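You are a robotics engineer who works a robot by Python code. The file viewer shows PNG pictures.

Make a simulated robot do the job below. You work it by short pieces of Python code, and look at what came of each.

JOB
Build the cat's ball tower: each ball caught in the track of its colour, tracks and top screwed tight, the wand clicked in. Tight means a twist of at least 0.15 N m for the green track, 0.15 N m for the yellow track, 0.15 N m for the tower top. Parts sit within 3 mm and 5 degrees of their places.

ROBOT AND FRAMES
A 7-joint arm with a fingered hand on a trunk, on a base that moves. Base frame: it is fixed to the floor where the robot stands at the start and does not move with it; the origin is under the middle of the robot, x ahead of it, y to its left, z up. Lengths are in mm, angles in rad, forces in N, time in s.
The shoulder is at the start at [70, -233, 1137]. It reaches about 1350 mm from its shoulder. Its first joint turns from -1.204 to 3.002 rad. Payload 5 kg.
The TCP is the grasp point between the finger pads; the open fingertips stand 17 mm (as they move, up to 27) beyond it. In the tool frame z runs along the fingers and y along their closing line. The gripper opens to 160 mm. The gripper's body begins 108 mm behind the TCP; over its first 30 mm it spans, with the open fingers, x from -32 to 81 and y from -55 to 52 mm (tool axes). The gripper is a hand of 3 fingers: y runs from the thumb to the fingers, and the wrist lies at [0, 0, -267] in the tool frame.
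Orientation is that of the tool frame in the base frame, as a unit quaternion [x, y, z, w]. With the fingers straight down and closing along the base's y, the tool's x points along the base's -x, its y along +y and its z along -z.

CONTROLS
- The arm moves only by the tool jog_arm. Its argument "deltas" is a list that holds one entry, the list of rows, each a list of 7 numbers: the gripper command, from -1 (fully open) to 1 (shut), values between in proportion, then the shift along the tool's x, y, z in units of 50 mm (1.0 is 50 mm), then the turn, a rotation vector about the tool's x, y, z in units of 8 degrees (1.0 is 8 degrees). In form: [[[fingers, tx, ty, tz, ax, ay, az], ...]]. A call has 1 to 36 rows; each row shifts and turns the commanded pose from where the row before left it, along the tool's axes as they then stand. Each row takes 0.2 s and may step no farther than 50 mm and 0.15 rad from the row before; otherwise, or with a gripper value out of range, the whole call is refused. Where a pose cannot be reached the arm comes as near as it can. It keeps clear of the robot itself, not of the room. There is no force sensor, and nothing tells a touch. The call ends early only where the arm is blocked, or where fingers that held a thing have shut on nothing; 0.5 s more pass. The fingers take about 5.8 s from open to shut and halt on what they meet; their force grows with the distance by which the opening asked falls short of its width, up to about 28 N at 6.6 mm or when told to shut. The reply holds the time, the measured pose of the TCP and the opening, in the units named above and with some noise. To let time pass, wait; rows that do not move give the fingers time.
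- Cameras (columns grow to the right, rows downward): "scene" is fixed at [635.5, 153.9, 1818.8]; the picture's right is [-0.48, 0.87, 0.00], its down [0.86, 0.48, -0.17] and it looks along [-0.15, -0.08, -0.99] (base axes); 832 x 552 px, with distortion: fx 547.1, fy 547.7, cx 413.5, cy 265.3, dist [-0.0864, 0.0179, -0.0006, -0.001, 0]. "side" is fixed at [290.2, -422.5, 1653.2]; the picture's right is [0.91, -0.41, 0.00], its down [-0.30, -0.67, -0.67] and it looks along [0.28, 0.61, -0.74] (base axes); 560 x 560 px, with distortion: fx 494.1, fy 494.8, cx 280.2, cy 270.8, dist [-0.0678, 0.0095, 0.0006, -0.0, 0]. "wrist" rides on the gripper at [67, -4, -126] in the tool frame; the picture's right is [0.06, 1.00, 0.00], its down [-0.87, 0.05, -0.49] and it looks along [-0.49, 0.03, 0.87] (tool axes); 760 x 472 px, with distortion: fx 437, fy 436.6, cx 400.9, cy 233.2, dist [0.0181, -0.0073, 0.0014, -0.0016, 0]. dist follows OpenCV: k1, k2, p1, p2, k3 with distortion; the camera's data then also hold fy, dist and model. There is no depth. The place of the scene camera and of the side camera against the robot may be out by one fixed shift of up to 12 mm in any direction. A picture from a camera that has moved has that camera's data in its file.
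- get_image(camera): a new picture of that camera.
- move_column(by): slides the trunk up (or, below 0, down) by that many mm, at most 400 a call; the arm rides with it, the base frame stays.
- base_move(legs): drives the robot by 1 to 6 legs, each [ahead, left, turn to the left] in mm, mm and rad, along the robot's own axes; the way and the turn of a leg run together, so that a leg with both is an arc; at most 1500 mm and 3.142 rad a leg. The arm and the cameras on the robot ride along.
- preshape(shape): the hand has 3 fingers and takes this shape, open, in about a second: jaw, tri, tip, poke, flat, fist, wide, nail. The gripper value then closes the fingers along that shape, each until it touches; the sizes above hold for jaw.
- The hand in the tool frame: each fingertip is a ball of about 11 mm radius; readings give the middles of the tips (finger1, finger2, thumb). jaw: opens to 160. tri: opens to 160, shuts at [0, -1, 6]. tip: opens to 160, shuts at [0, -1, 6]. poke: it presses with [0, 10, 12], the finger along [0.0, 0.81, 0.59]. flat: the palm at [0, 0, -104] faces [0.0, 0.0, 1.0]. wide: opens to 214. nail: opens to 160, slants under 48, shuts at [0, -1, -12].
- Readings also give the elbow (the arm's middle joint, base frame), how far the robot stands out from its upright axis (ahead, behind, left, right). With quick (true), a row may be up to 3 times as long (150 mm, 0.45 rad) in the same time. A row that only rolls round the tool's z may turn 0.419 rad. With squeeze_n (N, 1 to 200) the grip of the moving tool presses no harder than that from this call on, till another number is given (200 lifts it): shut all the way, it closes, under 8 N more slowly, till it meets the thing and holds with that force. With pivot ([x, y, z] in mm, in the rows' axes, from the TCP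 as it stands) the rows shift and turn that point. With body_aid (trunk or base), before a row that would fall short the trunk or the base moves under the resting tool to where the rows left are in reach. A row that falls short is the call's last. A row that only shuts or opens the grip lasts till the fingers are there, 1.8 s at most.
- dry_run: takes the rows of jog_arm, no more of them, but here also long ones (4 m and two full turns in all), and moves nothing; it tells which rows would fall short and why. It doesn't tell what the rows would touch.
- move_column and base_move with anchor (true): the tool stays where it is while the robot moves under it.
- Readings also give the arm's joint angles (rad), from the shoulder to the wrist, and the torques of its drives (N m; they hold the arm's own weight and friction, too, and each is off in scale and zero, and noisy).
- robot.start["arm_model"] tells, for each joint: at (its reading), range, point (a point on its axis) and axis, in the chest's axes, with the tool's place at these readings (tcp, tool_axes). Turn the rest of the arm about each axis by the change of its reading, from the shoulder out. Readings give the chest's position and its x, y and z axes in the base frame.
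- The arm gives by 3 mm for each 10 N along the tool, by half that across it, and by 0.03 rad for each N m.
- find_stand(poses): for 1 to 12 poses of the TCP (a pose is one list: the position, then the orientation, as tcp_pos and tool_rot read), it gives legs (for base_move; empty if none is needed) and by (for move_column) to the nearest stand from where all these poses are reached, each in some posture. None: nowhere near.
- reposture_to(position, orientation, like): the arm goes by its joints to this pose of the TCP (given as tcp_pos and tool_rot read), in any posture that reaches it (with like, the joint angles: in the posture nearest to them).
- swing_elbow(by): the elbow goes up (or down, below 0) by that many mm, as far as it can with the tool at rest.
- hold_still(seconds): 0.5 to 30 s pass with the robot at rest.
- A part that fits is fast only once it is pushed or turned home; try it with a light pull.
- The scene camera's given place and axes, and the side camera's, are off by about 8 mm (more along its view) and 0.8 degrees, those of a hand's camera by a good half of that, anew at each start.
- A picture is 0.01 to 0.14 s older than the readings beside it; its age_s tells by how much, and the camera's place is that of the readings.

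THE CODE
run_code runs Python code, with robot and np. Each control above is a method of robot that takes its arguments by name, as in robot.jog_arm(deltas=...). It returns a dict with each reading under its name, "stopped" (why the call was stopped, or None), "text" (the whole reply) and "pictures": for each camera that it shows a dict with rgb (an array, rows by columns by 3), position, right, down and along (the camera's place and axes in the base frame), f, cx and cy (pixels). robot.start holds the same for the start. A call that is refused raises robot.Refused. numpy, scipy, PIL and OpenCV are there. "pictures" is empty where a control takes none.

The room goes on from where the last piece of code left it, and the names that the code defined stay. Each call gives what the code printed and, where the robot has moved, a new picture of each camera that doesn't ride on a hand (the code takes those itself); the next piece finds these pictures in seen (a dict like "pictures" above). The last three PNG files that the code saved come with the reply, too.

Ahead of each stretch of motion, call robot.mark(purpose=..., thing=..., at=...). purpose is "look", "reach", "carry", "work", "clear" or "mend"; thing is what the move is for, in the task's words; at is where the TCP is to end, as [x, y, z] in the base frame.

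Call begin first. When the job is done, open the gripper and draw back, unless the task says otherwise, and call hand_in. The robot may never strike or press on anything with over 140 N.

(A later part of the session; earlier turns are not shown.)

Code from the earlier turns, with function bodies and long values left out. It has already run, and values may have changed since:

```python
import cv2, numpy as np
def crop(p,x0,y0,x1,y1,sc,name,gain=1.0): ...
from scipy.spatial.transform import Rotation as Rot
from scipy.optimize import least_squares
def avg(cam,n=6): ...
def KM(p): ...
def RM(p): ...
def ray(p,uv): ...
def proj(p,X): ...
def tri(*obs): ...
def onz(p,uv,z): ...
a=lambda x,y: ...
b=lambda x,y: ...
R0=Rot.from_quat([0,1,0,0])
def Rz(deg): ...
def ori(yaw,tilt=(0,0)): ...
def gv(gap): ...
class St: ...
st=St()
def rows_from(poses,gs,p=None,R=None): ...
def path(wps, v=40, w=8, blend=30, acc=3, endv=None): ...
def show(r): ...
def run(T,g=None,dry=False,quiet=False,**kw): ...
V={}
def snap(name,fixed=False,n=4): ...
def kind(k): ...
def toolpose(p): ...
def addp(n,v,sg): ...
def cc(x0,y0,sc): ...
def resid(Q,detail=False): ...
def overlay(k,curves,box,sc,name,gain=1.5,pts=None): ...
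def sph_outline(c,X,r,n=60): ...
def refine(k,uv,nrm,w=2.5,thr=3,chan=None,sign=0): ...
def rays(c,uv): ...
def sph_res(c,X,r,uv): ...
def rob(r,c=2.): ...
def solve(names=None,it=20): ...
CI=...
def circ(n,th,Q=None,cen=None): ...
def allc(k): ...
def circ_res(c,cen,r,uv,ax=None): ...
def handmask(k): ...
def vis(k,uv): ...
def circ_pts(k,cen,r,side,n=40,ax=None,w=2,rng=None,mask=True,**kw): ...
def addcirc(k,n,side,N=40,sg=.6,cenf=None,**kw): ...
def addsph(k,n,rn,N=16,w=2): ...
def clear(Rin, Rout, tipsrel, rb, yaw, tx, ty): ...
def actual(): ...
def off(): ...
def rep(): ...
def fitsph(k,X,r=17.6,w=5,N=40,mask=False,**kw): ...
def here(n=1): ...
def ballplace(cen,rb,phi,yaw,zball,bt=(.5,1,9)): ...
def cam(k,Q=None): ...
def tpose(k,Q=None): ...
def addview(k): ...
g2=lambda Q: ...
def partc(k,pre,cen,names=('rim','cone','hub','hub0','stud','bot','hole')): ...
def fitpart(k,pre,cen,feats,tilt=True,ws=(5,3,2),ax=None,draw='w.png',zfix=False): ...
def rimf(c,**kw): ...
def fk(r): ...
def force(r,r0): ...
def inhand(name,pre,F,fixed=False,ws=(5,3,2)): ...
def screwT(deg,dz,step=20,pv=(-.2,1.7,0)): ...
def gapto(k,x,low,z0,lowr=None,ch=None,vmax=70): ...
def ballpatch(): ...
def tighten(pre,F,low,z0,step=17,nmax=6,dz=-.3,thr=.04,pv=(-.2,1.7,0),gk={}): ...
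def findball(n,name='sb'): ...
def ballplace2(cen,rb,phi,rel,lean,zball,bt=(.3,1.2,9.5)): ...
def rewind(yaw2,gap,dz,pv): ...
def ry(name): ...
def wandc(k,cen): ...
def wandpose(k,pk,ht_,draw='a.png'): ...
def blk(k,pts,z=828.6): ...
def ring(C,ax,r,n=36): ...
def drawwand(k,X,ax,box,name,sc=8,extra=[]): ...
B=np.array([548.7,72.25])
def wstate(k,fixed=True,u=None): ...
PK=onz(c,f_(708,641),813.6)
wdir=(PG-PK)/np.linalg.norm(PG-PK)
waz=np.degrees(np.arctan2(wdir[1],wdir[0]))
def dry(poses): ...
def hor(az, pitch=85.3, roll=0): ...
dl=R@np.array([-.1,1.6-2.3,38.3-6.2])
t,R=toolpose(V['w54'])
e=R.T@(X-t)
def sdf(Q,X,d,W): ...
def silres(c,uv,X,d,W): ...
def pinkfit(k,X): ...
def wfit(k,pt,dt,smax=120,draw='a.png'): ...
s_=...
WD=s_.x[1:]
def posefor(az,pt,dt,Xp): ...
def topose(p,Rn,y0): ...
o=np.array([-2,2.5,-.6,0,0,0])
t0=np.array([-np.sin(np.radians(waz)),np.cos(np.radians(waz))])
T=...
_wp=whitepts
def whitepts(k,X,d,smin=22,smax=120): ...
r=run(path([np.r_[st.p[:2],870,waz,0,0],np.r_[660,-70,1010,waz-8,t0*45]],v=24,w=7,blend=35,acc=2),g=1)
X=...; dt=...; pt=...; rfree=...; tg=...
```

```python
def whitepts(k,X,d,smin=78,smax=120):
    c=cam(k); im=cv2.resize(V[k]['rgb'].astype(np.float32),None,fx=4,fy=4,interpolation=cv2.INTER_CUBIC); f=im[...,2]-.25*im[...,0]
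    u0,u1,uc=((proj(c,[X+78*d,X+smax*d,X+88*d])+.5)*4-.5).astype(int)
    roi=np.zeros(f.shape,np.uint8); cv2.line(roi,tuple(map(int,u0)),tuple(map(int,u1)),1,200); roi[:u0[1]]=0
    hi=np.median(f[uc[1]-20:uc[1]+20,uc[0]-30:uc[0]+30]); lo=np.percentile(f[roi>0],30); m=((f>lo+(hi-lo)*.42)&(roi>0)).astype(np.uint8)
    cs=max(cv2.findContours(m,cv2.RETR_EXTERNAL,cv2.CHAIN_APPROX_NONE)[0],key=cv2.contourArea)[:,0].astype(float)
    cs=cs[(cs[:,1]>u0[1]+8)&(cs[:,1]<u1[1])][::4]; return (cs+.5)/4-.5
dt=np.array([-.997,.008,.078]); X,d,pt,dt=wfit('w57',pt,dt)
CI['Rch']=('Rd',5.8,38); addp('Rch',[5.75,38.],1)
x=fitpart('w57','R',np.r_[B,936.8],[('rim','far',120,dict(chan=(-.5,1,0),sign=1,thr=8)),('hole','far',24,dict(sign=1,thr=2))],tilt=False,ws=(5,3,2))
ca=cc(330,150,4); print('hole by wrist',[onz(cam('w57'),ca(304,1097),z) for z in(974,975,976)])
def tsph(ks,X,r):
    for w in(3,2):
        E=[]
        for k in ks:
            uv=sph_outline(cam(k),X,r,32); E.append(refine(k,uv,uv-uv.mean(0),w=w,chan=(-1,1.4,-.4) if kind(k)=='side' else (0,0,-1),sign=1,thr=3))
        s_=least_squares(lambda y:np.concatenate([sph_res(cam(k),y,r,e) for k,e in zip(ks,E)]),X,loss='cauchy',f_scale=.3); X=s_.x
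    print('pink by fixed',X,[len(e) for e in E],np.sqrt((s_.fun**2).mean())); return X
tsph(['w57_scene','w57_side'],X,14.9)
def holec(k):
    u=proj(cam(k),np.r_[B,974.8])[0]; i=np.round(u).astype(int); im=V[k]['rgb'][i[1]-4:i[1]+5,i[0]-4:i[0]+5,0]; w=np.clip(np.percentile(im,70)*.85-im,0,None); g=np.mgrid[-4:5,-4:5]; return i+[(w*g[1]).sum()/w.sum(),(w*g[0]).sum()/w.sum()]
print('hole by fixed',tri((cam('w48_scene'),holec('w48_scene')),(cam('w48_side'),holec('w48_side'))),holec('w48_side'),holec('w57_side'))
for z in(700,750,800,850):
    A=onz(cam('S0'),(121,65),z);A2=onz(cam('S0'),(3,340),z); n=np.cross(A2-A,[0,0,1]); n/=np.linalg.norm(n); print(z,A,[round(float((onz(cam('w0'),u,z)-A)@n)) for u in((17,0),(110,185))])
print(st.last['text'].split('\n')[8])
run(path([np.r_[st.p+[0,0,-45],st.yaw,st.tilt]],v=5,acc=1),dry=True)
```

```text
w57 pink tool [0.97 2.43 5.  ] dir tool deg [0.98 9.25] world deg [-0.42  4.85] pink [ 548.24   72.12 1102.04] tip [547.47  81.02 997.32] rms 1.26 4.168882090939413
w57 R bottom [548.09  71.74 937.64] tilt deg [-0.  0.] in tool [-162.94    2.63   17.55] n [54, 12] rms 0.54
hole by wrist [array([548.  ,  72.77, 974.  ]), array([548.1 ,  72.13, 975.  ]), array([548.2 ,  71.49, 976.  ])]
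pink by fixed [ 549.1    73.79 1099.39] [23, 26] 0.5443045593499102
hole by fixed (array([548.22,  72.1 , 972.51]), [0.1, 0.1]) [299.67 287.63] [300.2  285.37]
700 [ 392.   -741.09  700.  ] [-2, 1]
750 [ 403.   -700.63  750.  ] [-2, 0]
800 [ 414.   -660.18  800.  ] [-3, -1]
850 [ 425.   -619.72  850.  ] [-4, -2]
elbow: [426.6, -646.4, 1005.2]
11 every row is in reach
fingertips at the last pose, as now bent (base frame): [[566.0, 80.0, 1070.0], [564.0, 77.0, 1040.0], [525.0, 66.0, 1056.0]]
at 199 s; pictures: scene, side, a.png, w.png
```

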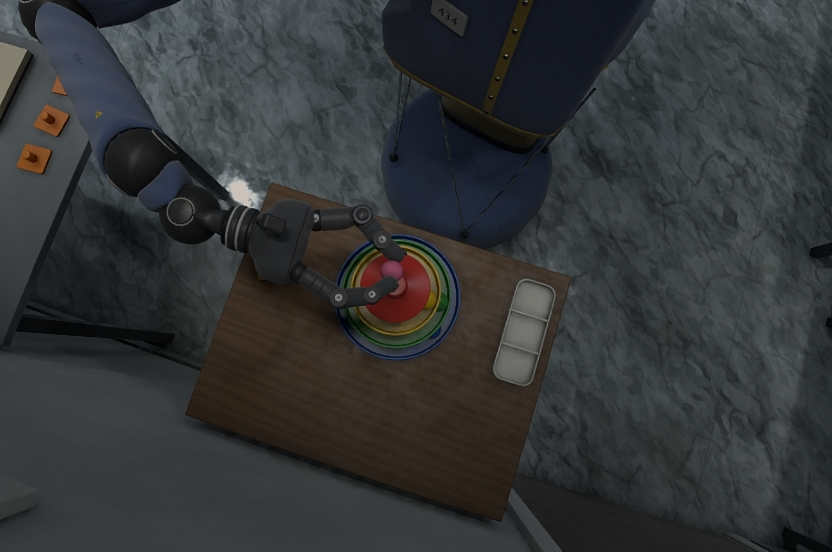

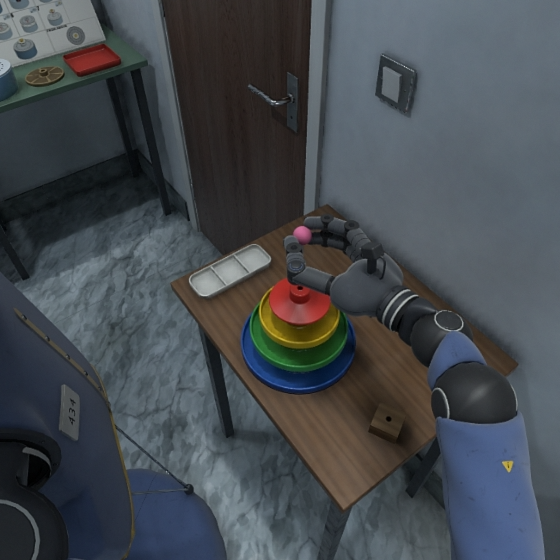

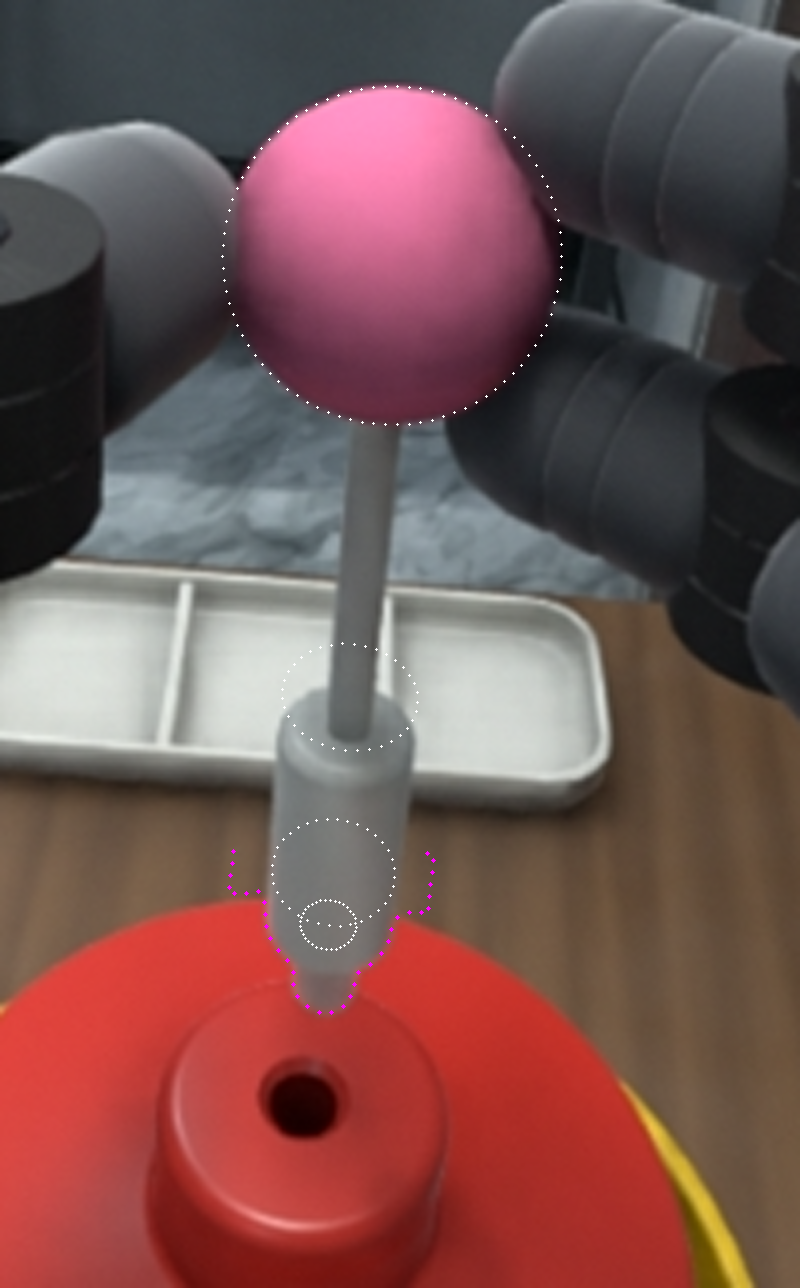

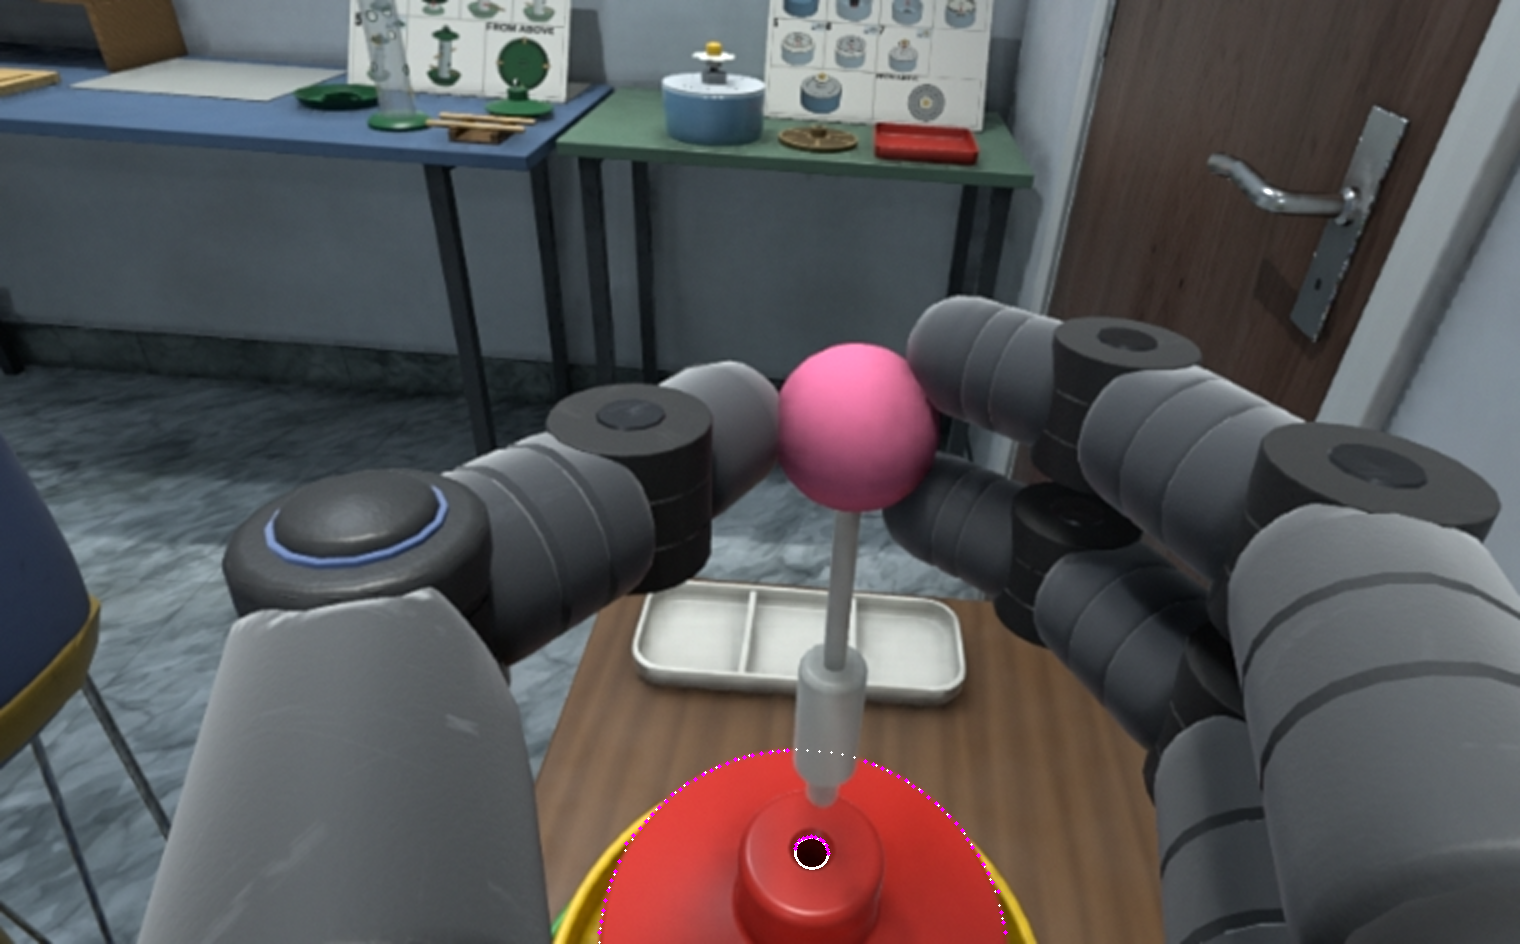

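```python
_wp2=whitepts
def whitepts(k,X,d,smin=78,smax=120):
    uv=_wp2(k,X,d,smin,smax); return uv[uv[:,1]>proj(cam(k),X+94.5*d)[0,1]]
dt=np.array([-.997,.008,.078]); X,d,pt,dt=wfit('w57',pt,dt)
ft=onz(cam('S0'),(225,196),0); o_,dd=ray(cam('S0'),(112,97)); tt=np.linalg.norm(ft[:2]-o_[:2])/np.linalg.norm(dd[:2]); print(ft,o_+tt*dd)
print([onz(cam('S0'),u,760) for u in((69,84),(51,121),(34,158),(127,68))])
```

```text
w57 pink tool [0.96 2.42 5.02] dir tool deg [0.61 4.49] world deg [0.44 0.12] pink [ 548.23   72.13 1102.03] tip [549.05  72.35 996.93] rms 0.13 -0.22199418912150382
[ 469.57 -682.97    0.  ] [ 471.82 -683.42  737.33]
[array([ 495.96, -769.65,  760.  ]), array([ 583.66, -753.29,  760.  ]), array([ 668.28, -736.1 ,  760.  ]), array([ 404.73, -676.4 ,  760.  ])]
at 199 s; pictures: a.png
```

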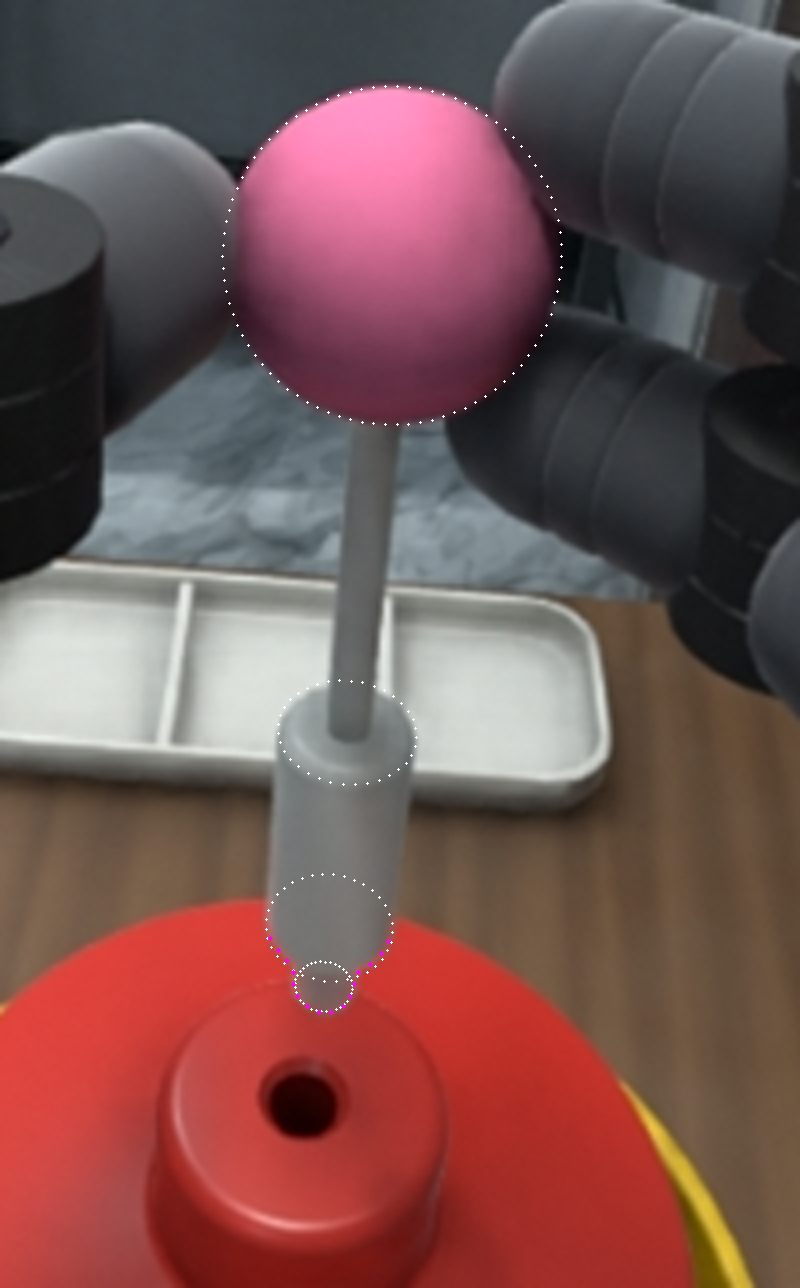

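```python
robot.mark(purpose='carry',thing='wand',at=[546.3,65.6,1068])
p1=st.p+np.array([-0.9,-0.7,-18.5])
r=run(path([np.r_[p1,st.yaw,st.tilt]],v=6),g=1,squeeze_n=16)
force(r,rfree)
snap('w58',fixed=True); addview('w58')
X,d,pt_,dt_=wfit('w58',pt,dt)
tsph(['w58_scene','w58_side'],X,14.9)
c=cam('w58_side'); print(proj(c,np.array([[548.2,72.1,975.]])))
```

```text
t 201.1 pos [546.2, 66.9, 1081.9] err [-2.65  3.7  -1.66] roterr [ 0.03 -0.16 -0.16] yaw -75.4 gap 21.4 stop None
   q [1.143, 0.89, -1.045, 2.227, -0.461, 0.532, 2.979] tau [41.48, 10.81, 14.98, 1.78, 2.92, 0.24, -0.16]
   tips [[14.7, 20.6, 5.8], [-14.4, 18.8, 6.7], [0.4, -21.6, 4.4]] elbow [423.0, -652.1, 997.5] chest [4.3, -4.6, 1136.9]
   force on hand [-0.4  -1.77 -0.19] Mz -0.41
w58 pink tool [0.96 2.44 5.04] dir tool deg [0.62 4.55] world deg [0.4  0.32] pink [ 547.75   72.33 1082.63] tip [548.47  72.91 977.54] rms 0.23 -0.24682395553781722
pink by fixed [ 548.49   73.69 1080.25] [22, 26] 0.5499408105291032
[[299.65 286.72]]
at 201 s; pictures: scene, side, w.png, a.png
```

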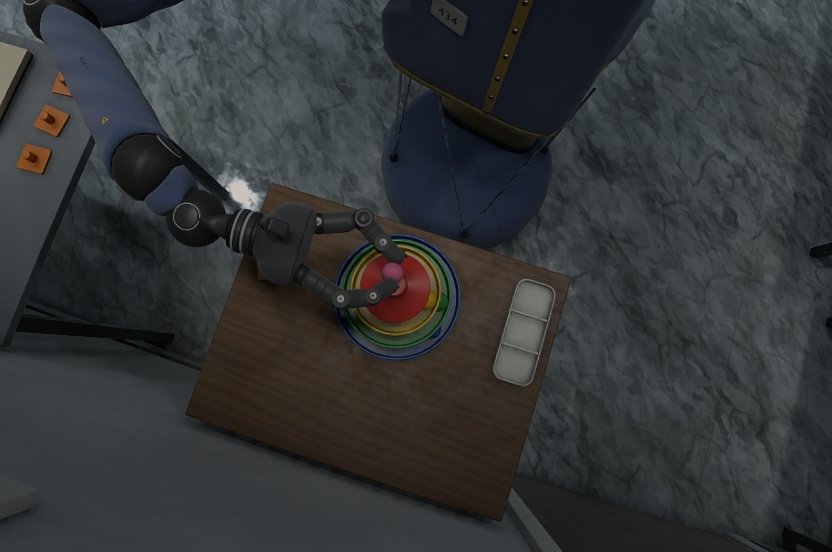

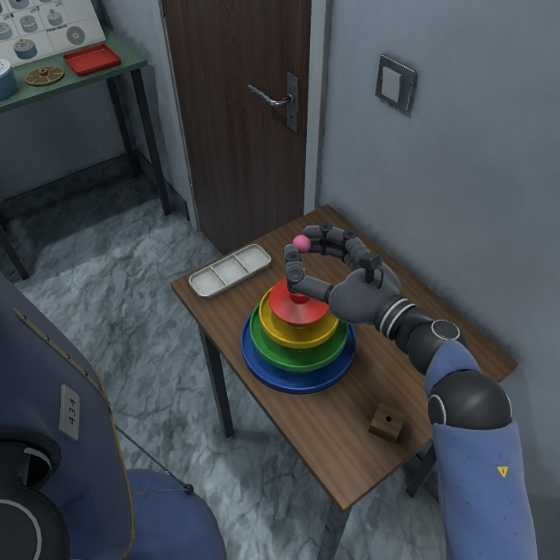

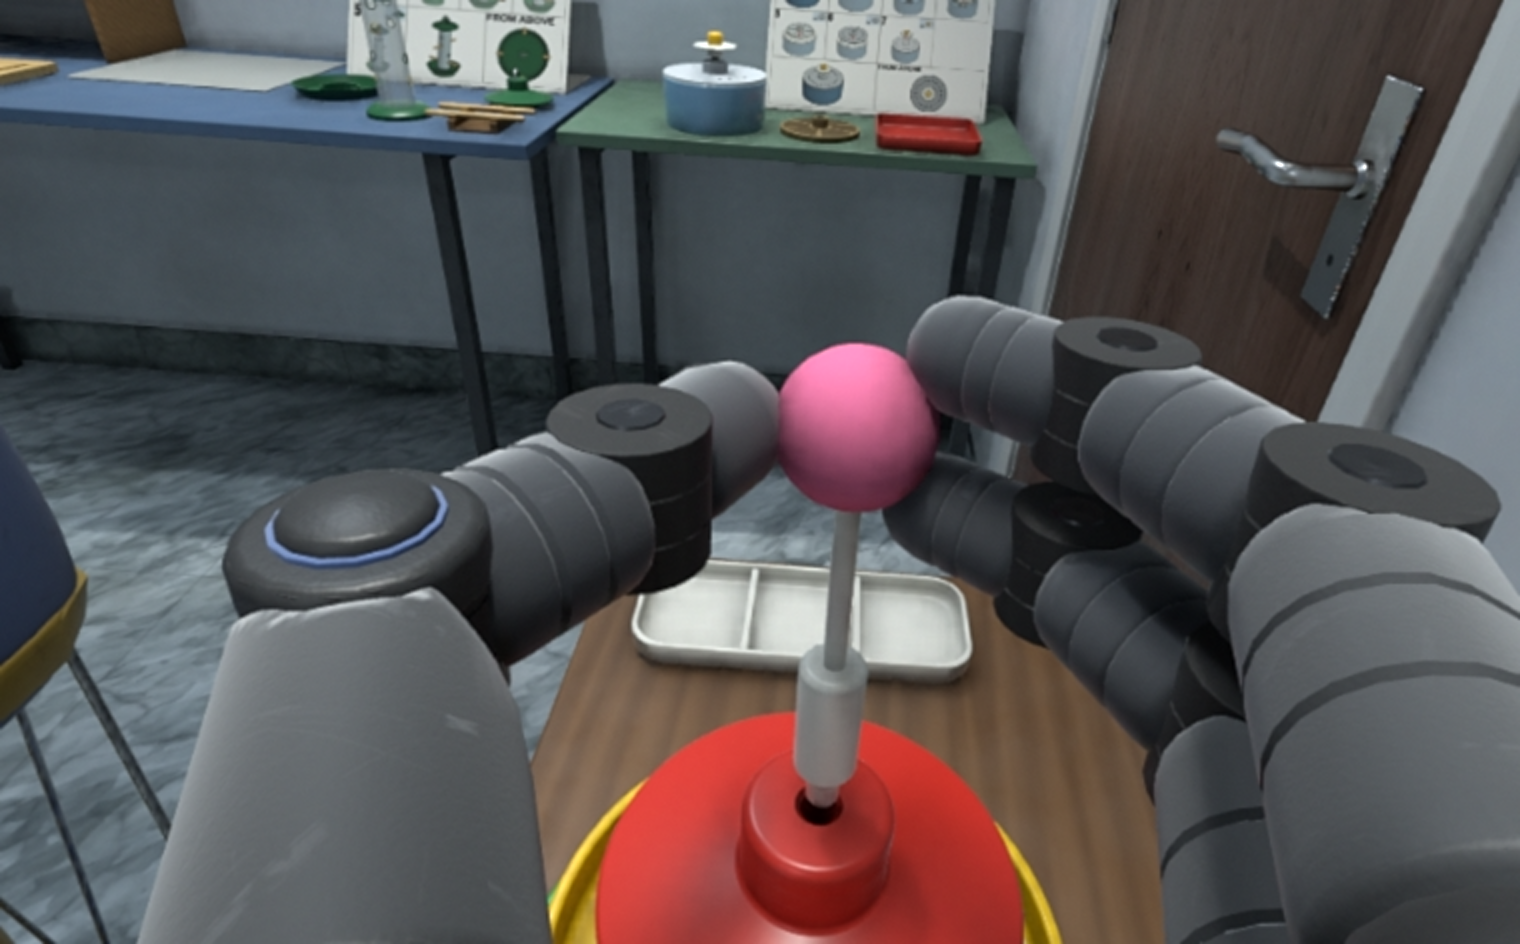

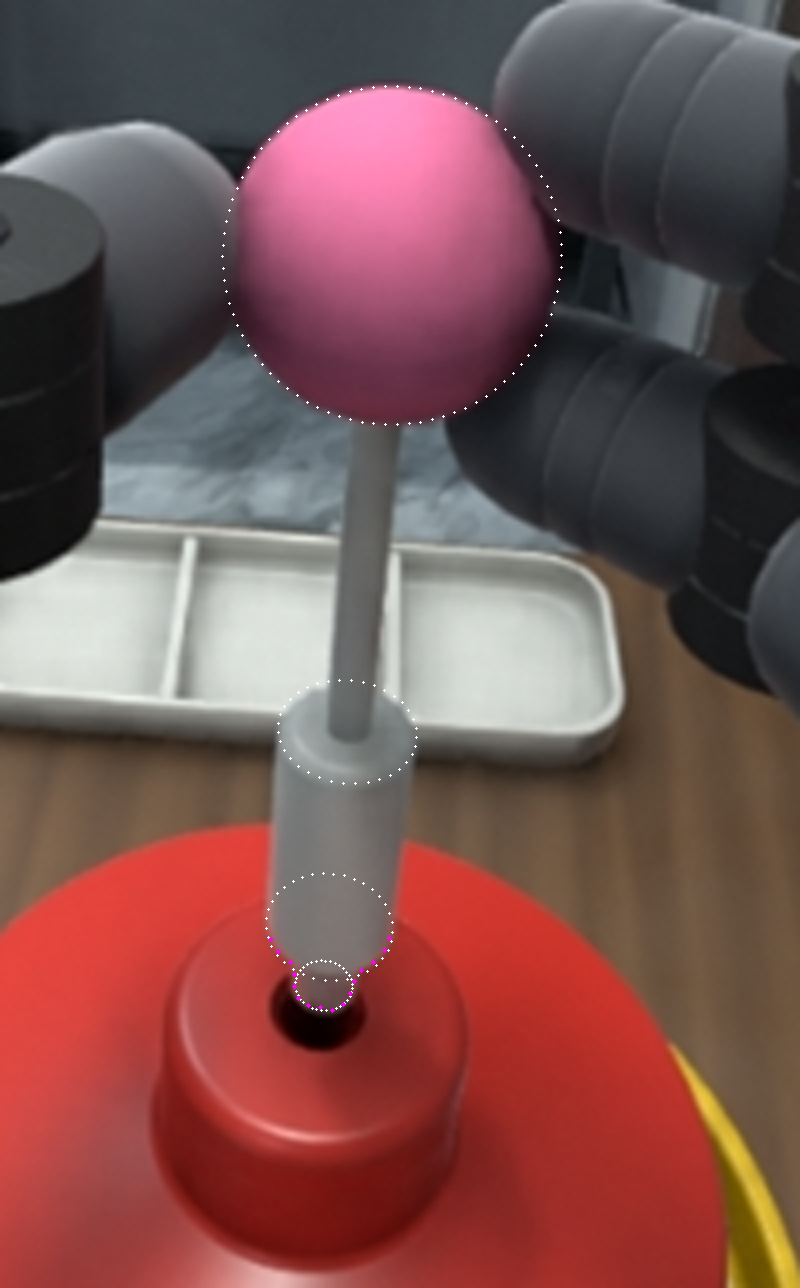

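```python
k='w58'; c=cam(k)
H=np.array([548.1,71.9,975.3]); ez=np.array([0,0,1.])
overlay(k,[proj(c,ring(H,ez,5.8)),proj(c,ring(H-[0,0,1.5],ez,4.3)),proj(c,ring(H-[0,0,2],ez,19)),proj(c,ring(X+d*(WD[2]-1),d,3.7))],(370,365,450,440),12,'a.png',1.8)
crop(V[k],370,365,450,440,12,'b.png',2.2)
print(WD)
```

```text
[ 60.    92.74 105.1    7.39   4.09   2.45]
at 201 s; pictures: a.png, b.png
```

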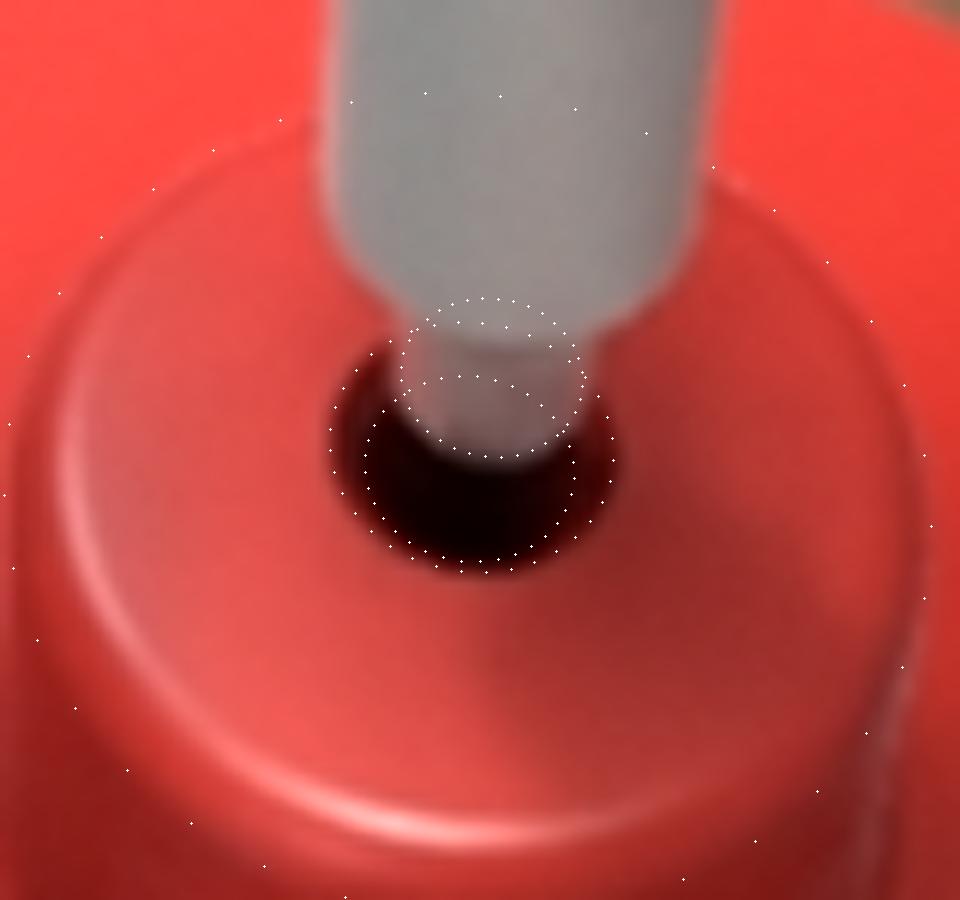

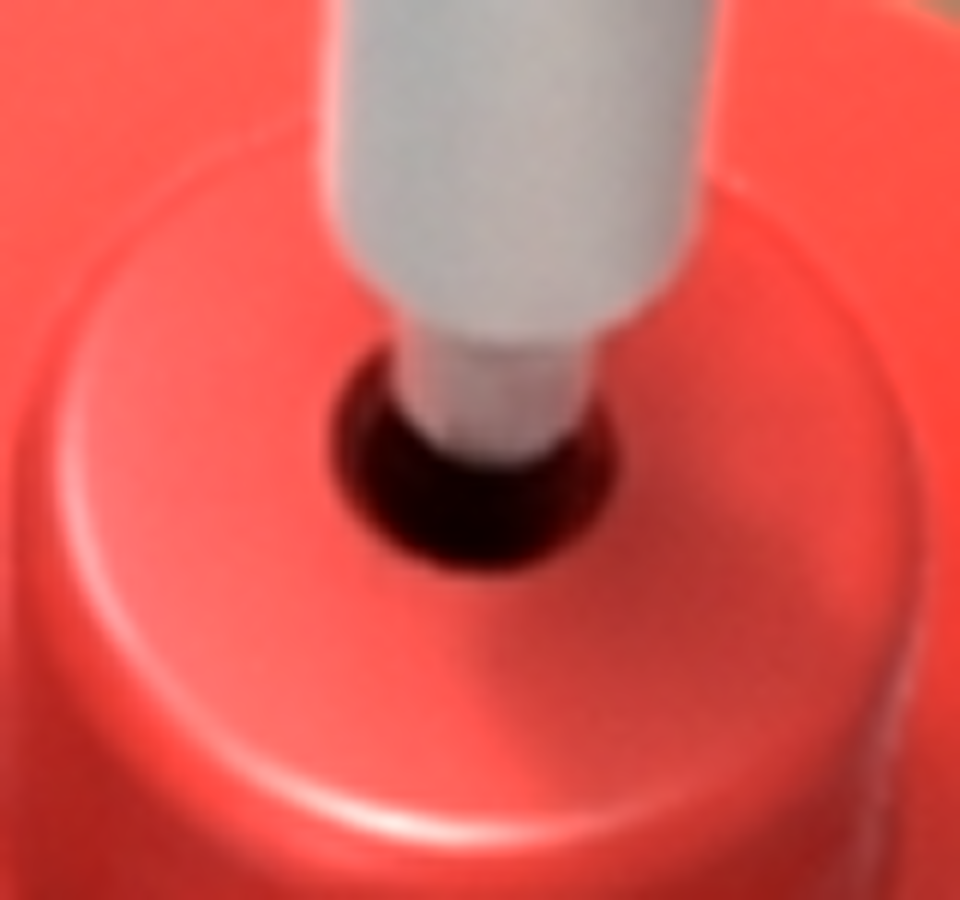

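```python
rfree2=st.last
p0=st.p.copy()
r=run(path([np.r_[p0+[-0.3,-1.0,-2.5],st.yaw,st.tilt],np.r_[p0+[-0.3,-1.2,-10],st.yaw,st.tilt]],v=2.5,blend=1,acc=1),g=1,squeeze_n=16)
force(r,rfree2)
snap('w59',fixed=True); addview('w59')
k='w59'; c=cam(k); t,R=tpose(k); X=pinkfit(k,t+R@pt); print(X,R.T@(X-t))
tsph(['w59_scene','w59_side'],X,14.9)
crop(V[k],350,330,470,460,8,'b.png',2.0)
```

```text
t 202.7 pos [547.0, 65.9, 1071.7] err [-1.55  3.9  -1.86] roterr [ 0.13 -0.03 -0.16] yaw -75.4 gap 21.4 stop None
   q [1.129, 0.894, -1.051, 2.227, -0.461, 0.534, 2.962] tau [41.65, 10.05, 14.56, 1.81, 2.71, 0.28, -0.14]
   tips [[14.7, 20.6, 5.8], [-14.4, 18.8, 6.7], [0.4, -21.6, 4.4]] elbow [418.2, -650.3, 991.7] chest [4.2, -4.7, 1136.9]
   force on hand [ 0.36 -0.63  0.63] Mz 0.00
[ 548.54   70.83 1072.64] [0.87 2.44 5.27]
pink by fixed [ 547.97   72.27 1070.85] [22, 26] 0.5405683441119674
at 203 s; pictures: scene, side, w.png, b.png
```

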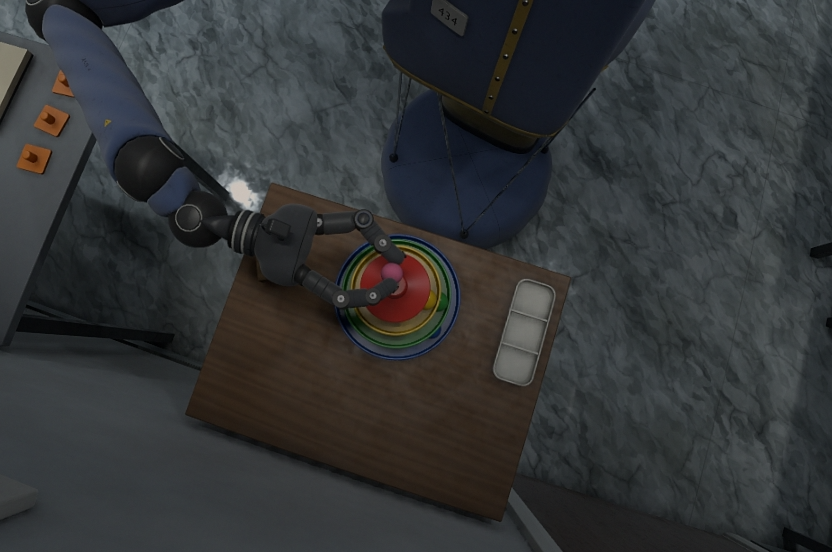

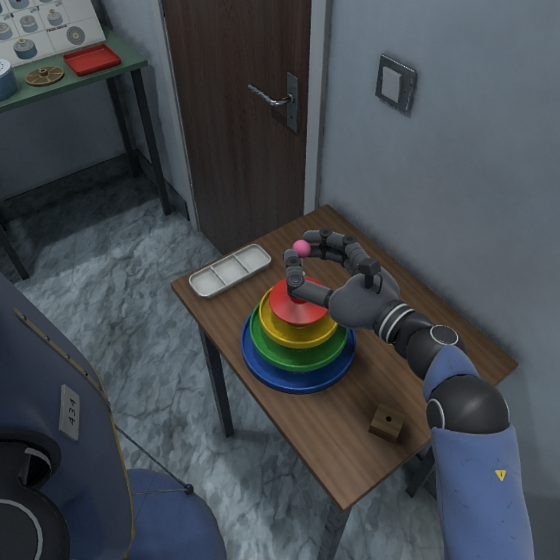

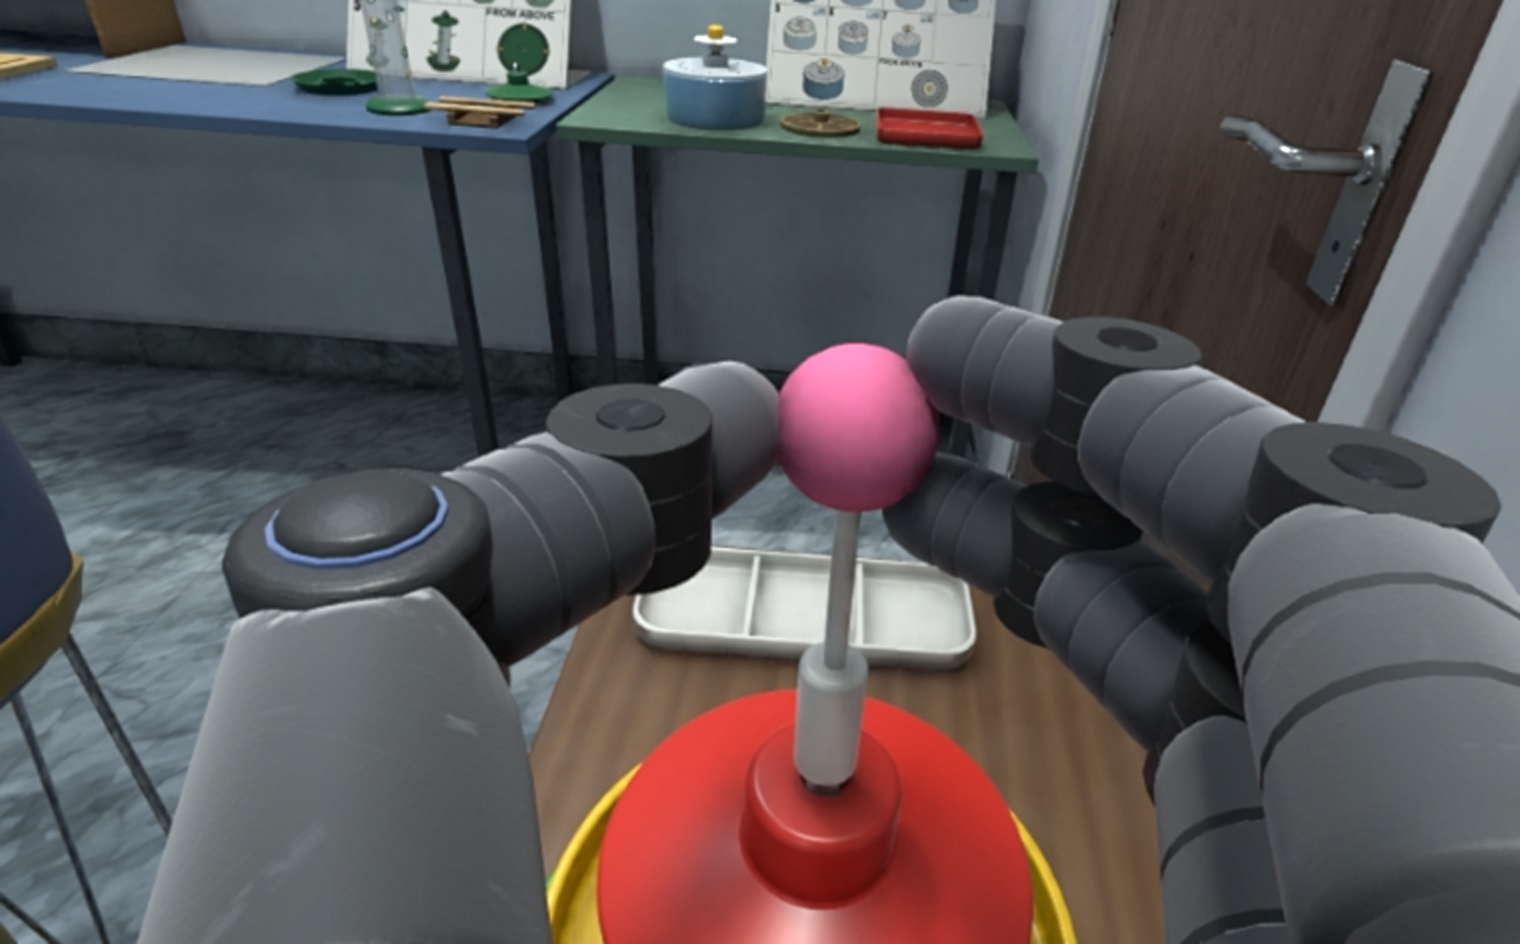

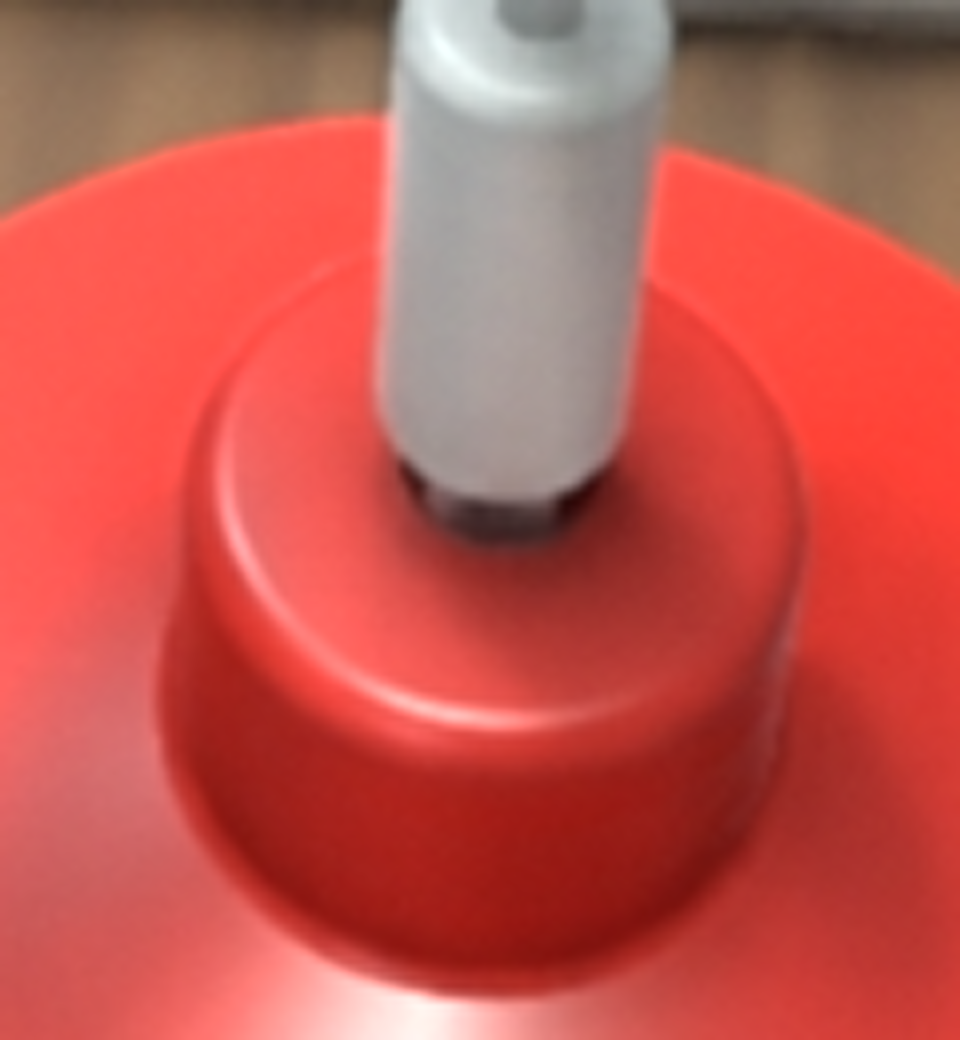

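```python
robot.mark(purpose='work',thing='wand',at=[547,66,1066])
rfree3=st.last
p0=st.p.copy()
r=run(path([np.r_[p0+[0,0.2,-6],st.yaw,st.tilt]],v=2,blend=1,acc=1),g=1,squeeze_n=20)
force(r,rfree3)
def look(k):
    snap(k,fixed=True); addview(k)
    t,R=tpose(k); X=pinkfit(k,t+R@pt); print(X,R.T@(X-t))
    tsph([k+'_scene',k+'_side'],X,14.9)
    crop(V[k],350,330,470,460,8,'b.png',2.0)
    return X
X=look('w60')
```

```text
t 203.9 pos [546.2, 65.5, 1066.2] err [-2.35  3.3  -1.36] roterr [ 0.03 -0.16 -0.16] yaw -75.4 gap 20.9 stop None
   q [1.122, 0.894, -1.056, 2.227, -0.461, 0.532, 2.951] tau [41.32, 11.07, 14.91, 2.34, 2.85, 0.29, -0.12]
   tips [[15.2, 20.1, 6.5], [-14.4, 18.8, 6.7], [0.7, -21.5, 3.8]] elbow [416.9, -646.7, 989.5] chest [4.3, -4.7, 1136.9]
   force on hand [ 1.24  1.47 -0.61] Mz 0.42
[ 548.05   71.82 1066.64] [0.96 2.49 5.13]
pink by fixed [ 547.88   73.07 1064.96] [23, 26] 0.6292280939622457
at 204 s; pictures: scene, side, w.png, b.png
```

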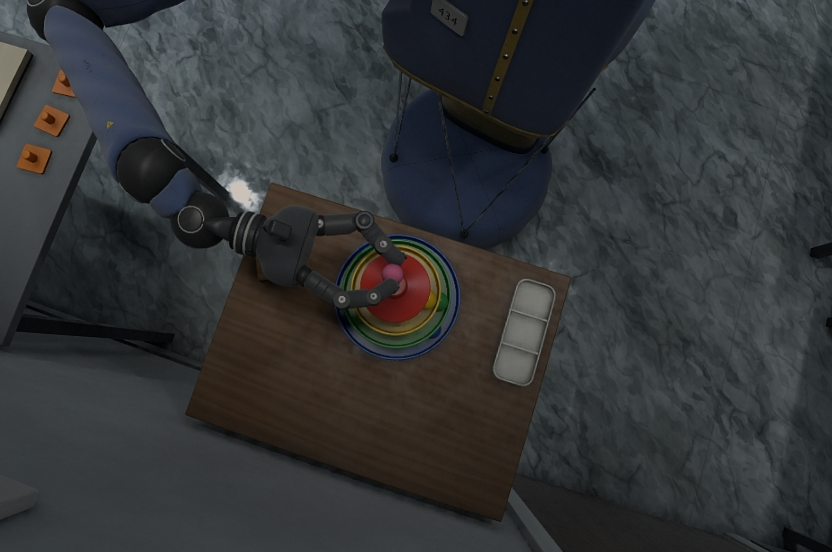

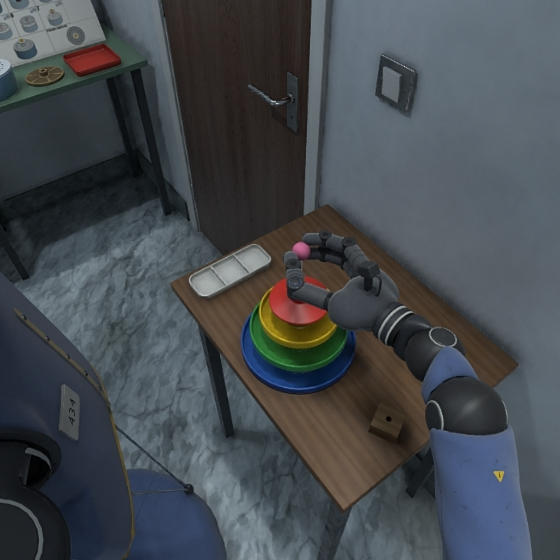

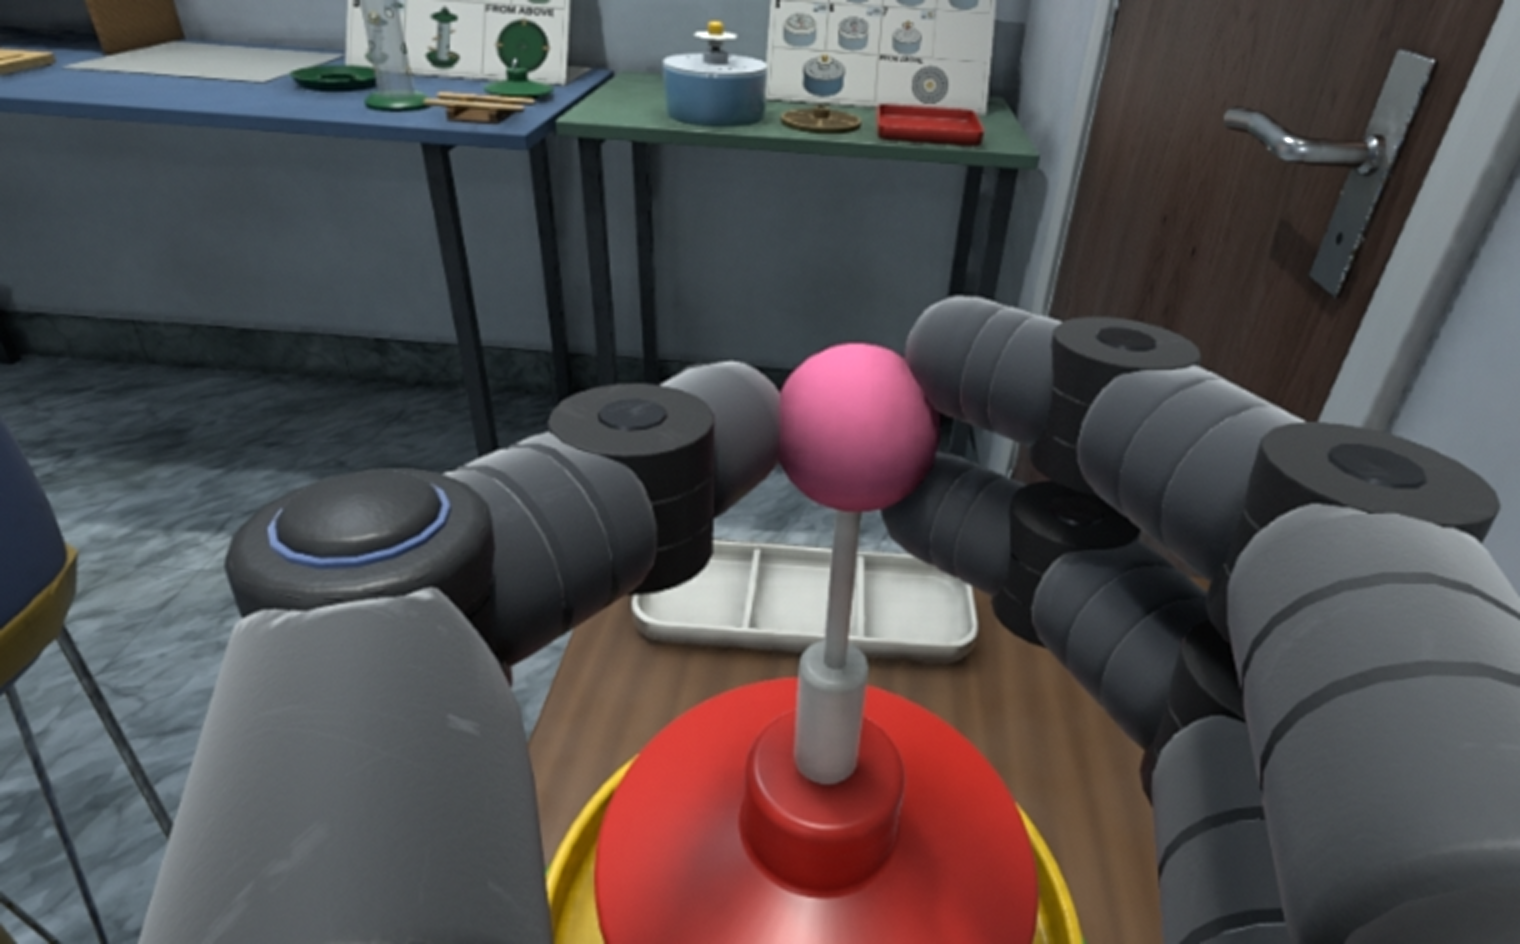

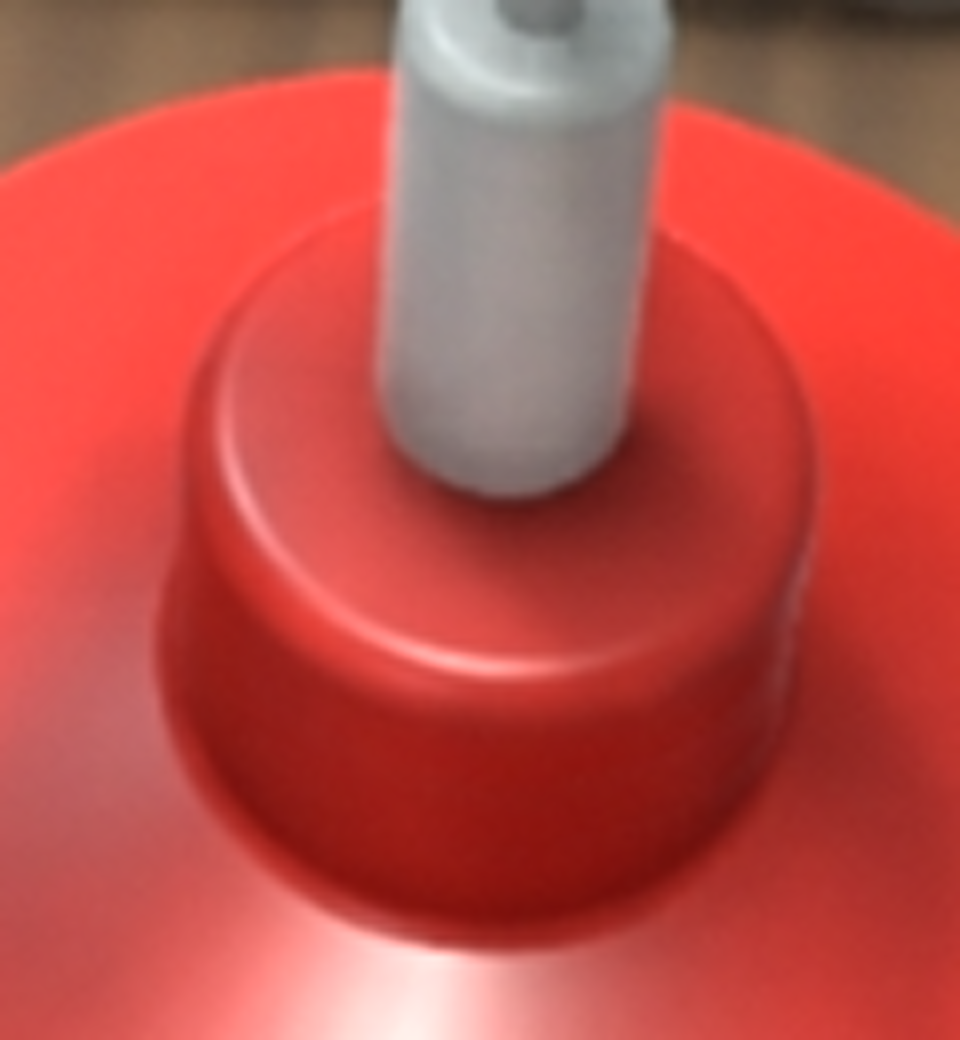

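```python
rfree4=st.last
p0=st.p.copy()
r=run(path([np.r_[p0+[0,0,-3.5],st.yaw,st.tilt]],v=2,blend=1,acc=1),g=1,squeeze_n=20)
force(r,rfree3); force(r,rfree4)
X=look('w61')
```

```text
t 204.7 pos [546.5, 65.5, 1064.8] err [-2.05  3.3   0.74] roterr [ 0.09 -0.2  -0.09] yaw -75.4 gap 20.9 stop None
   q [1.119, 0.895, -1.056, 2.225, -0.461, 0.532, 2.944] tau [38.17, 12.38, 11.5, 3.24, 0.85, 0.45, -0.18]
   tips [[15.2, 20.1, 6.5], [-14.4, 18.8, 6.7], [0.7, -21.5, 3.8]] elbow [418.5, -652.9, 989.9] chest [4.1, -4.6, 1137.0]
   force on hand [2.06 1.98 5.42] Mz 0.14
   force on hand [0.82 0.5  6.04] Mz -0.28
[ 547.9    71.44 1065.53] [1.13 2.59 5.25]
pink by fixed [ 548.11   72.97 1063.15] [22, 26] 0.5174019378461258
at 205 s; pictures: scene, side, w.png, b.png
```

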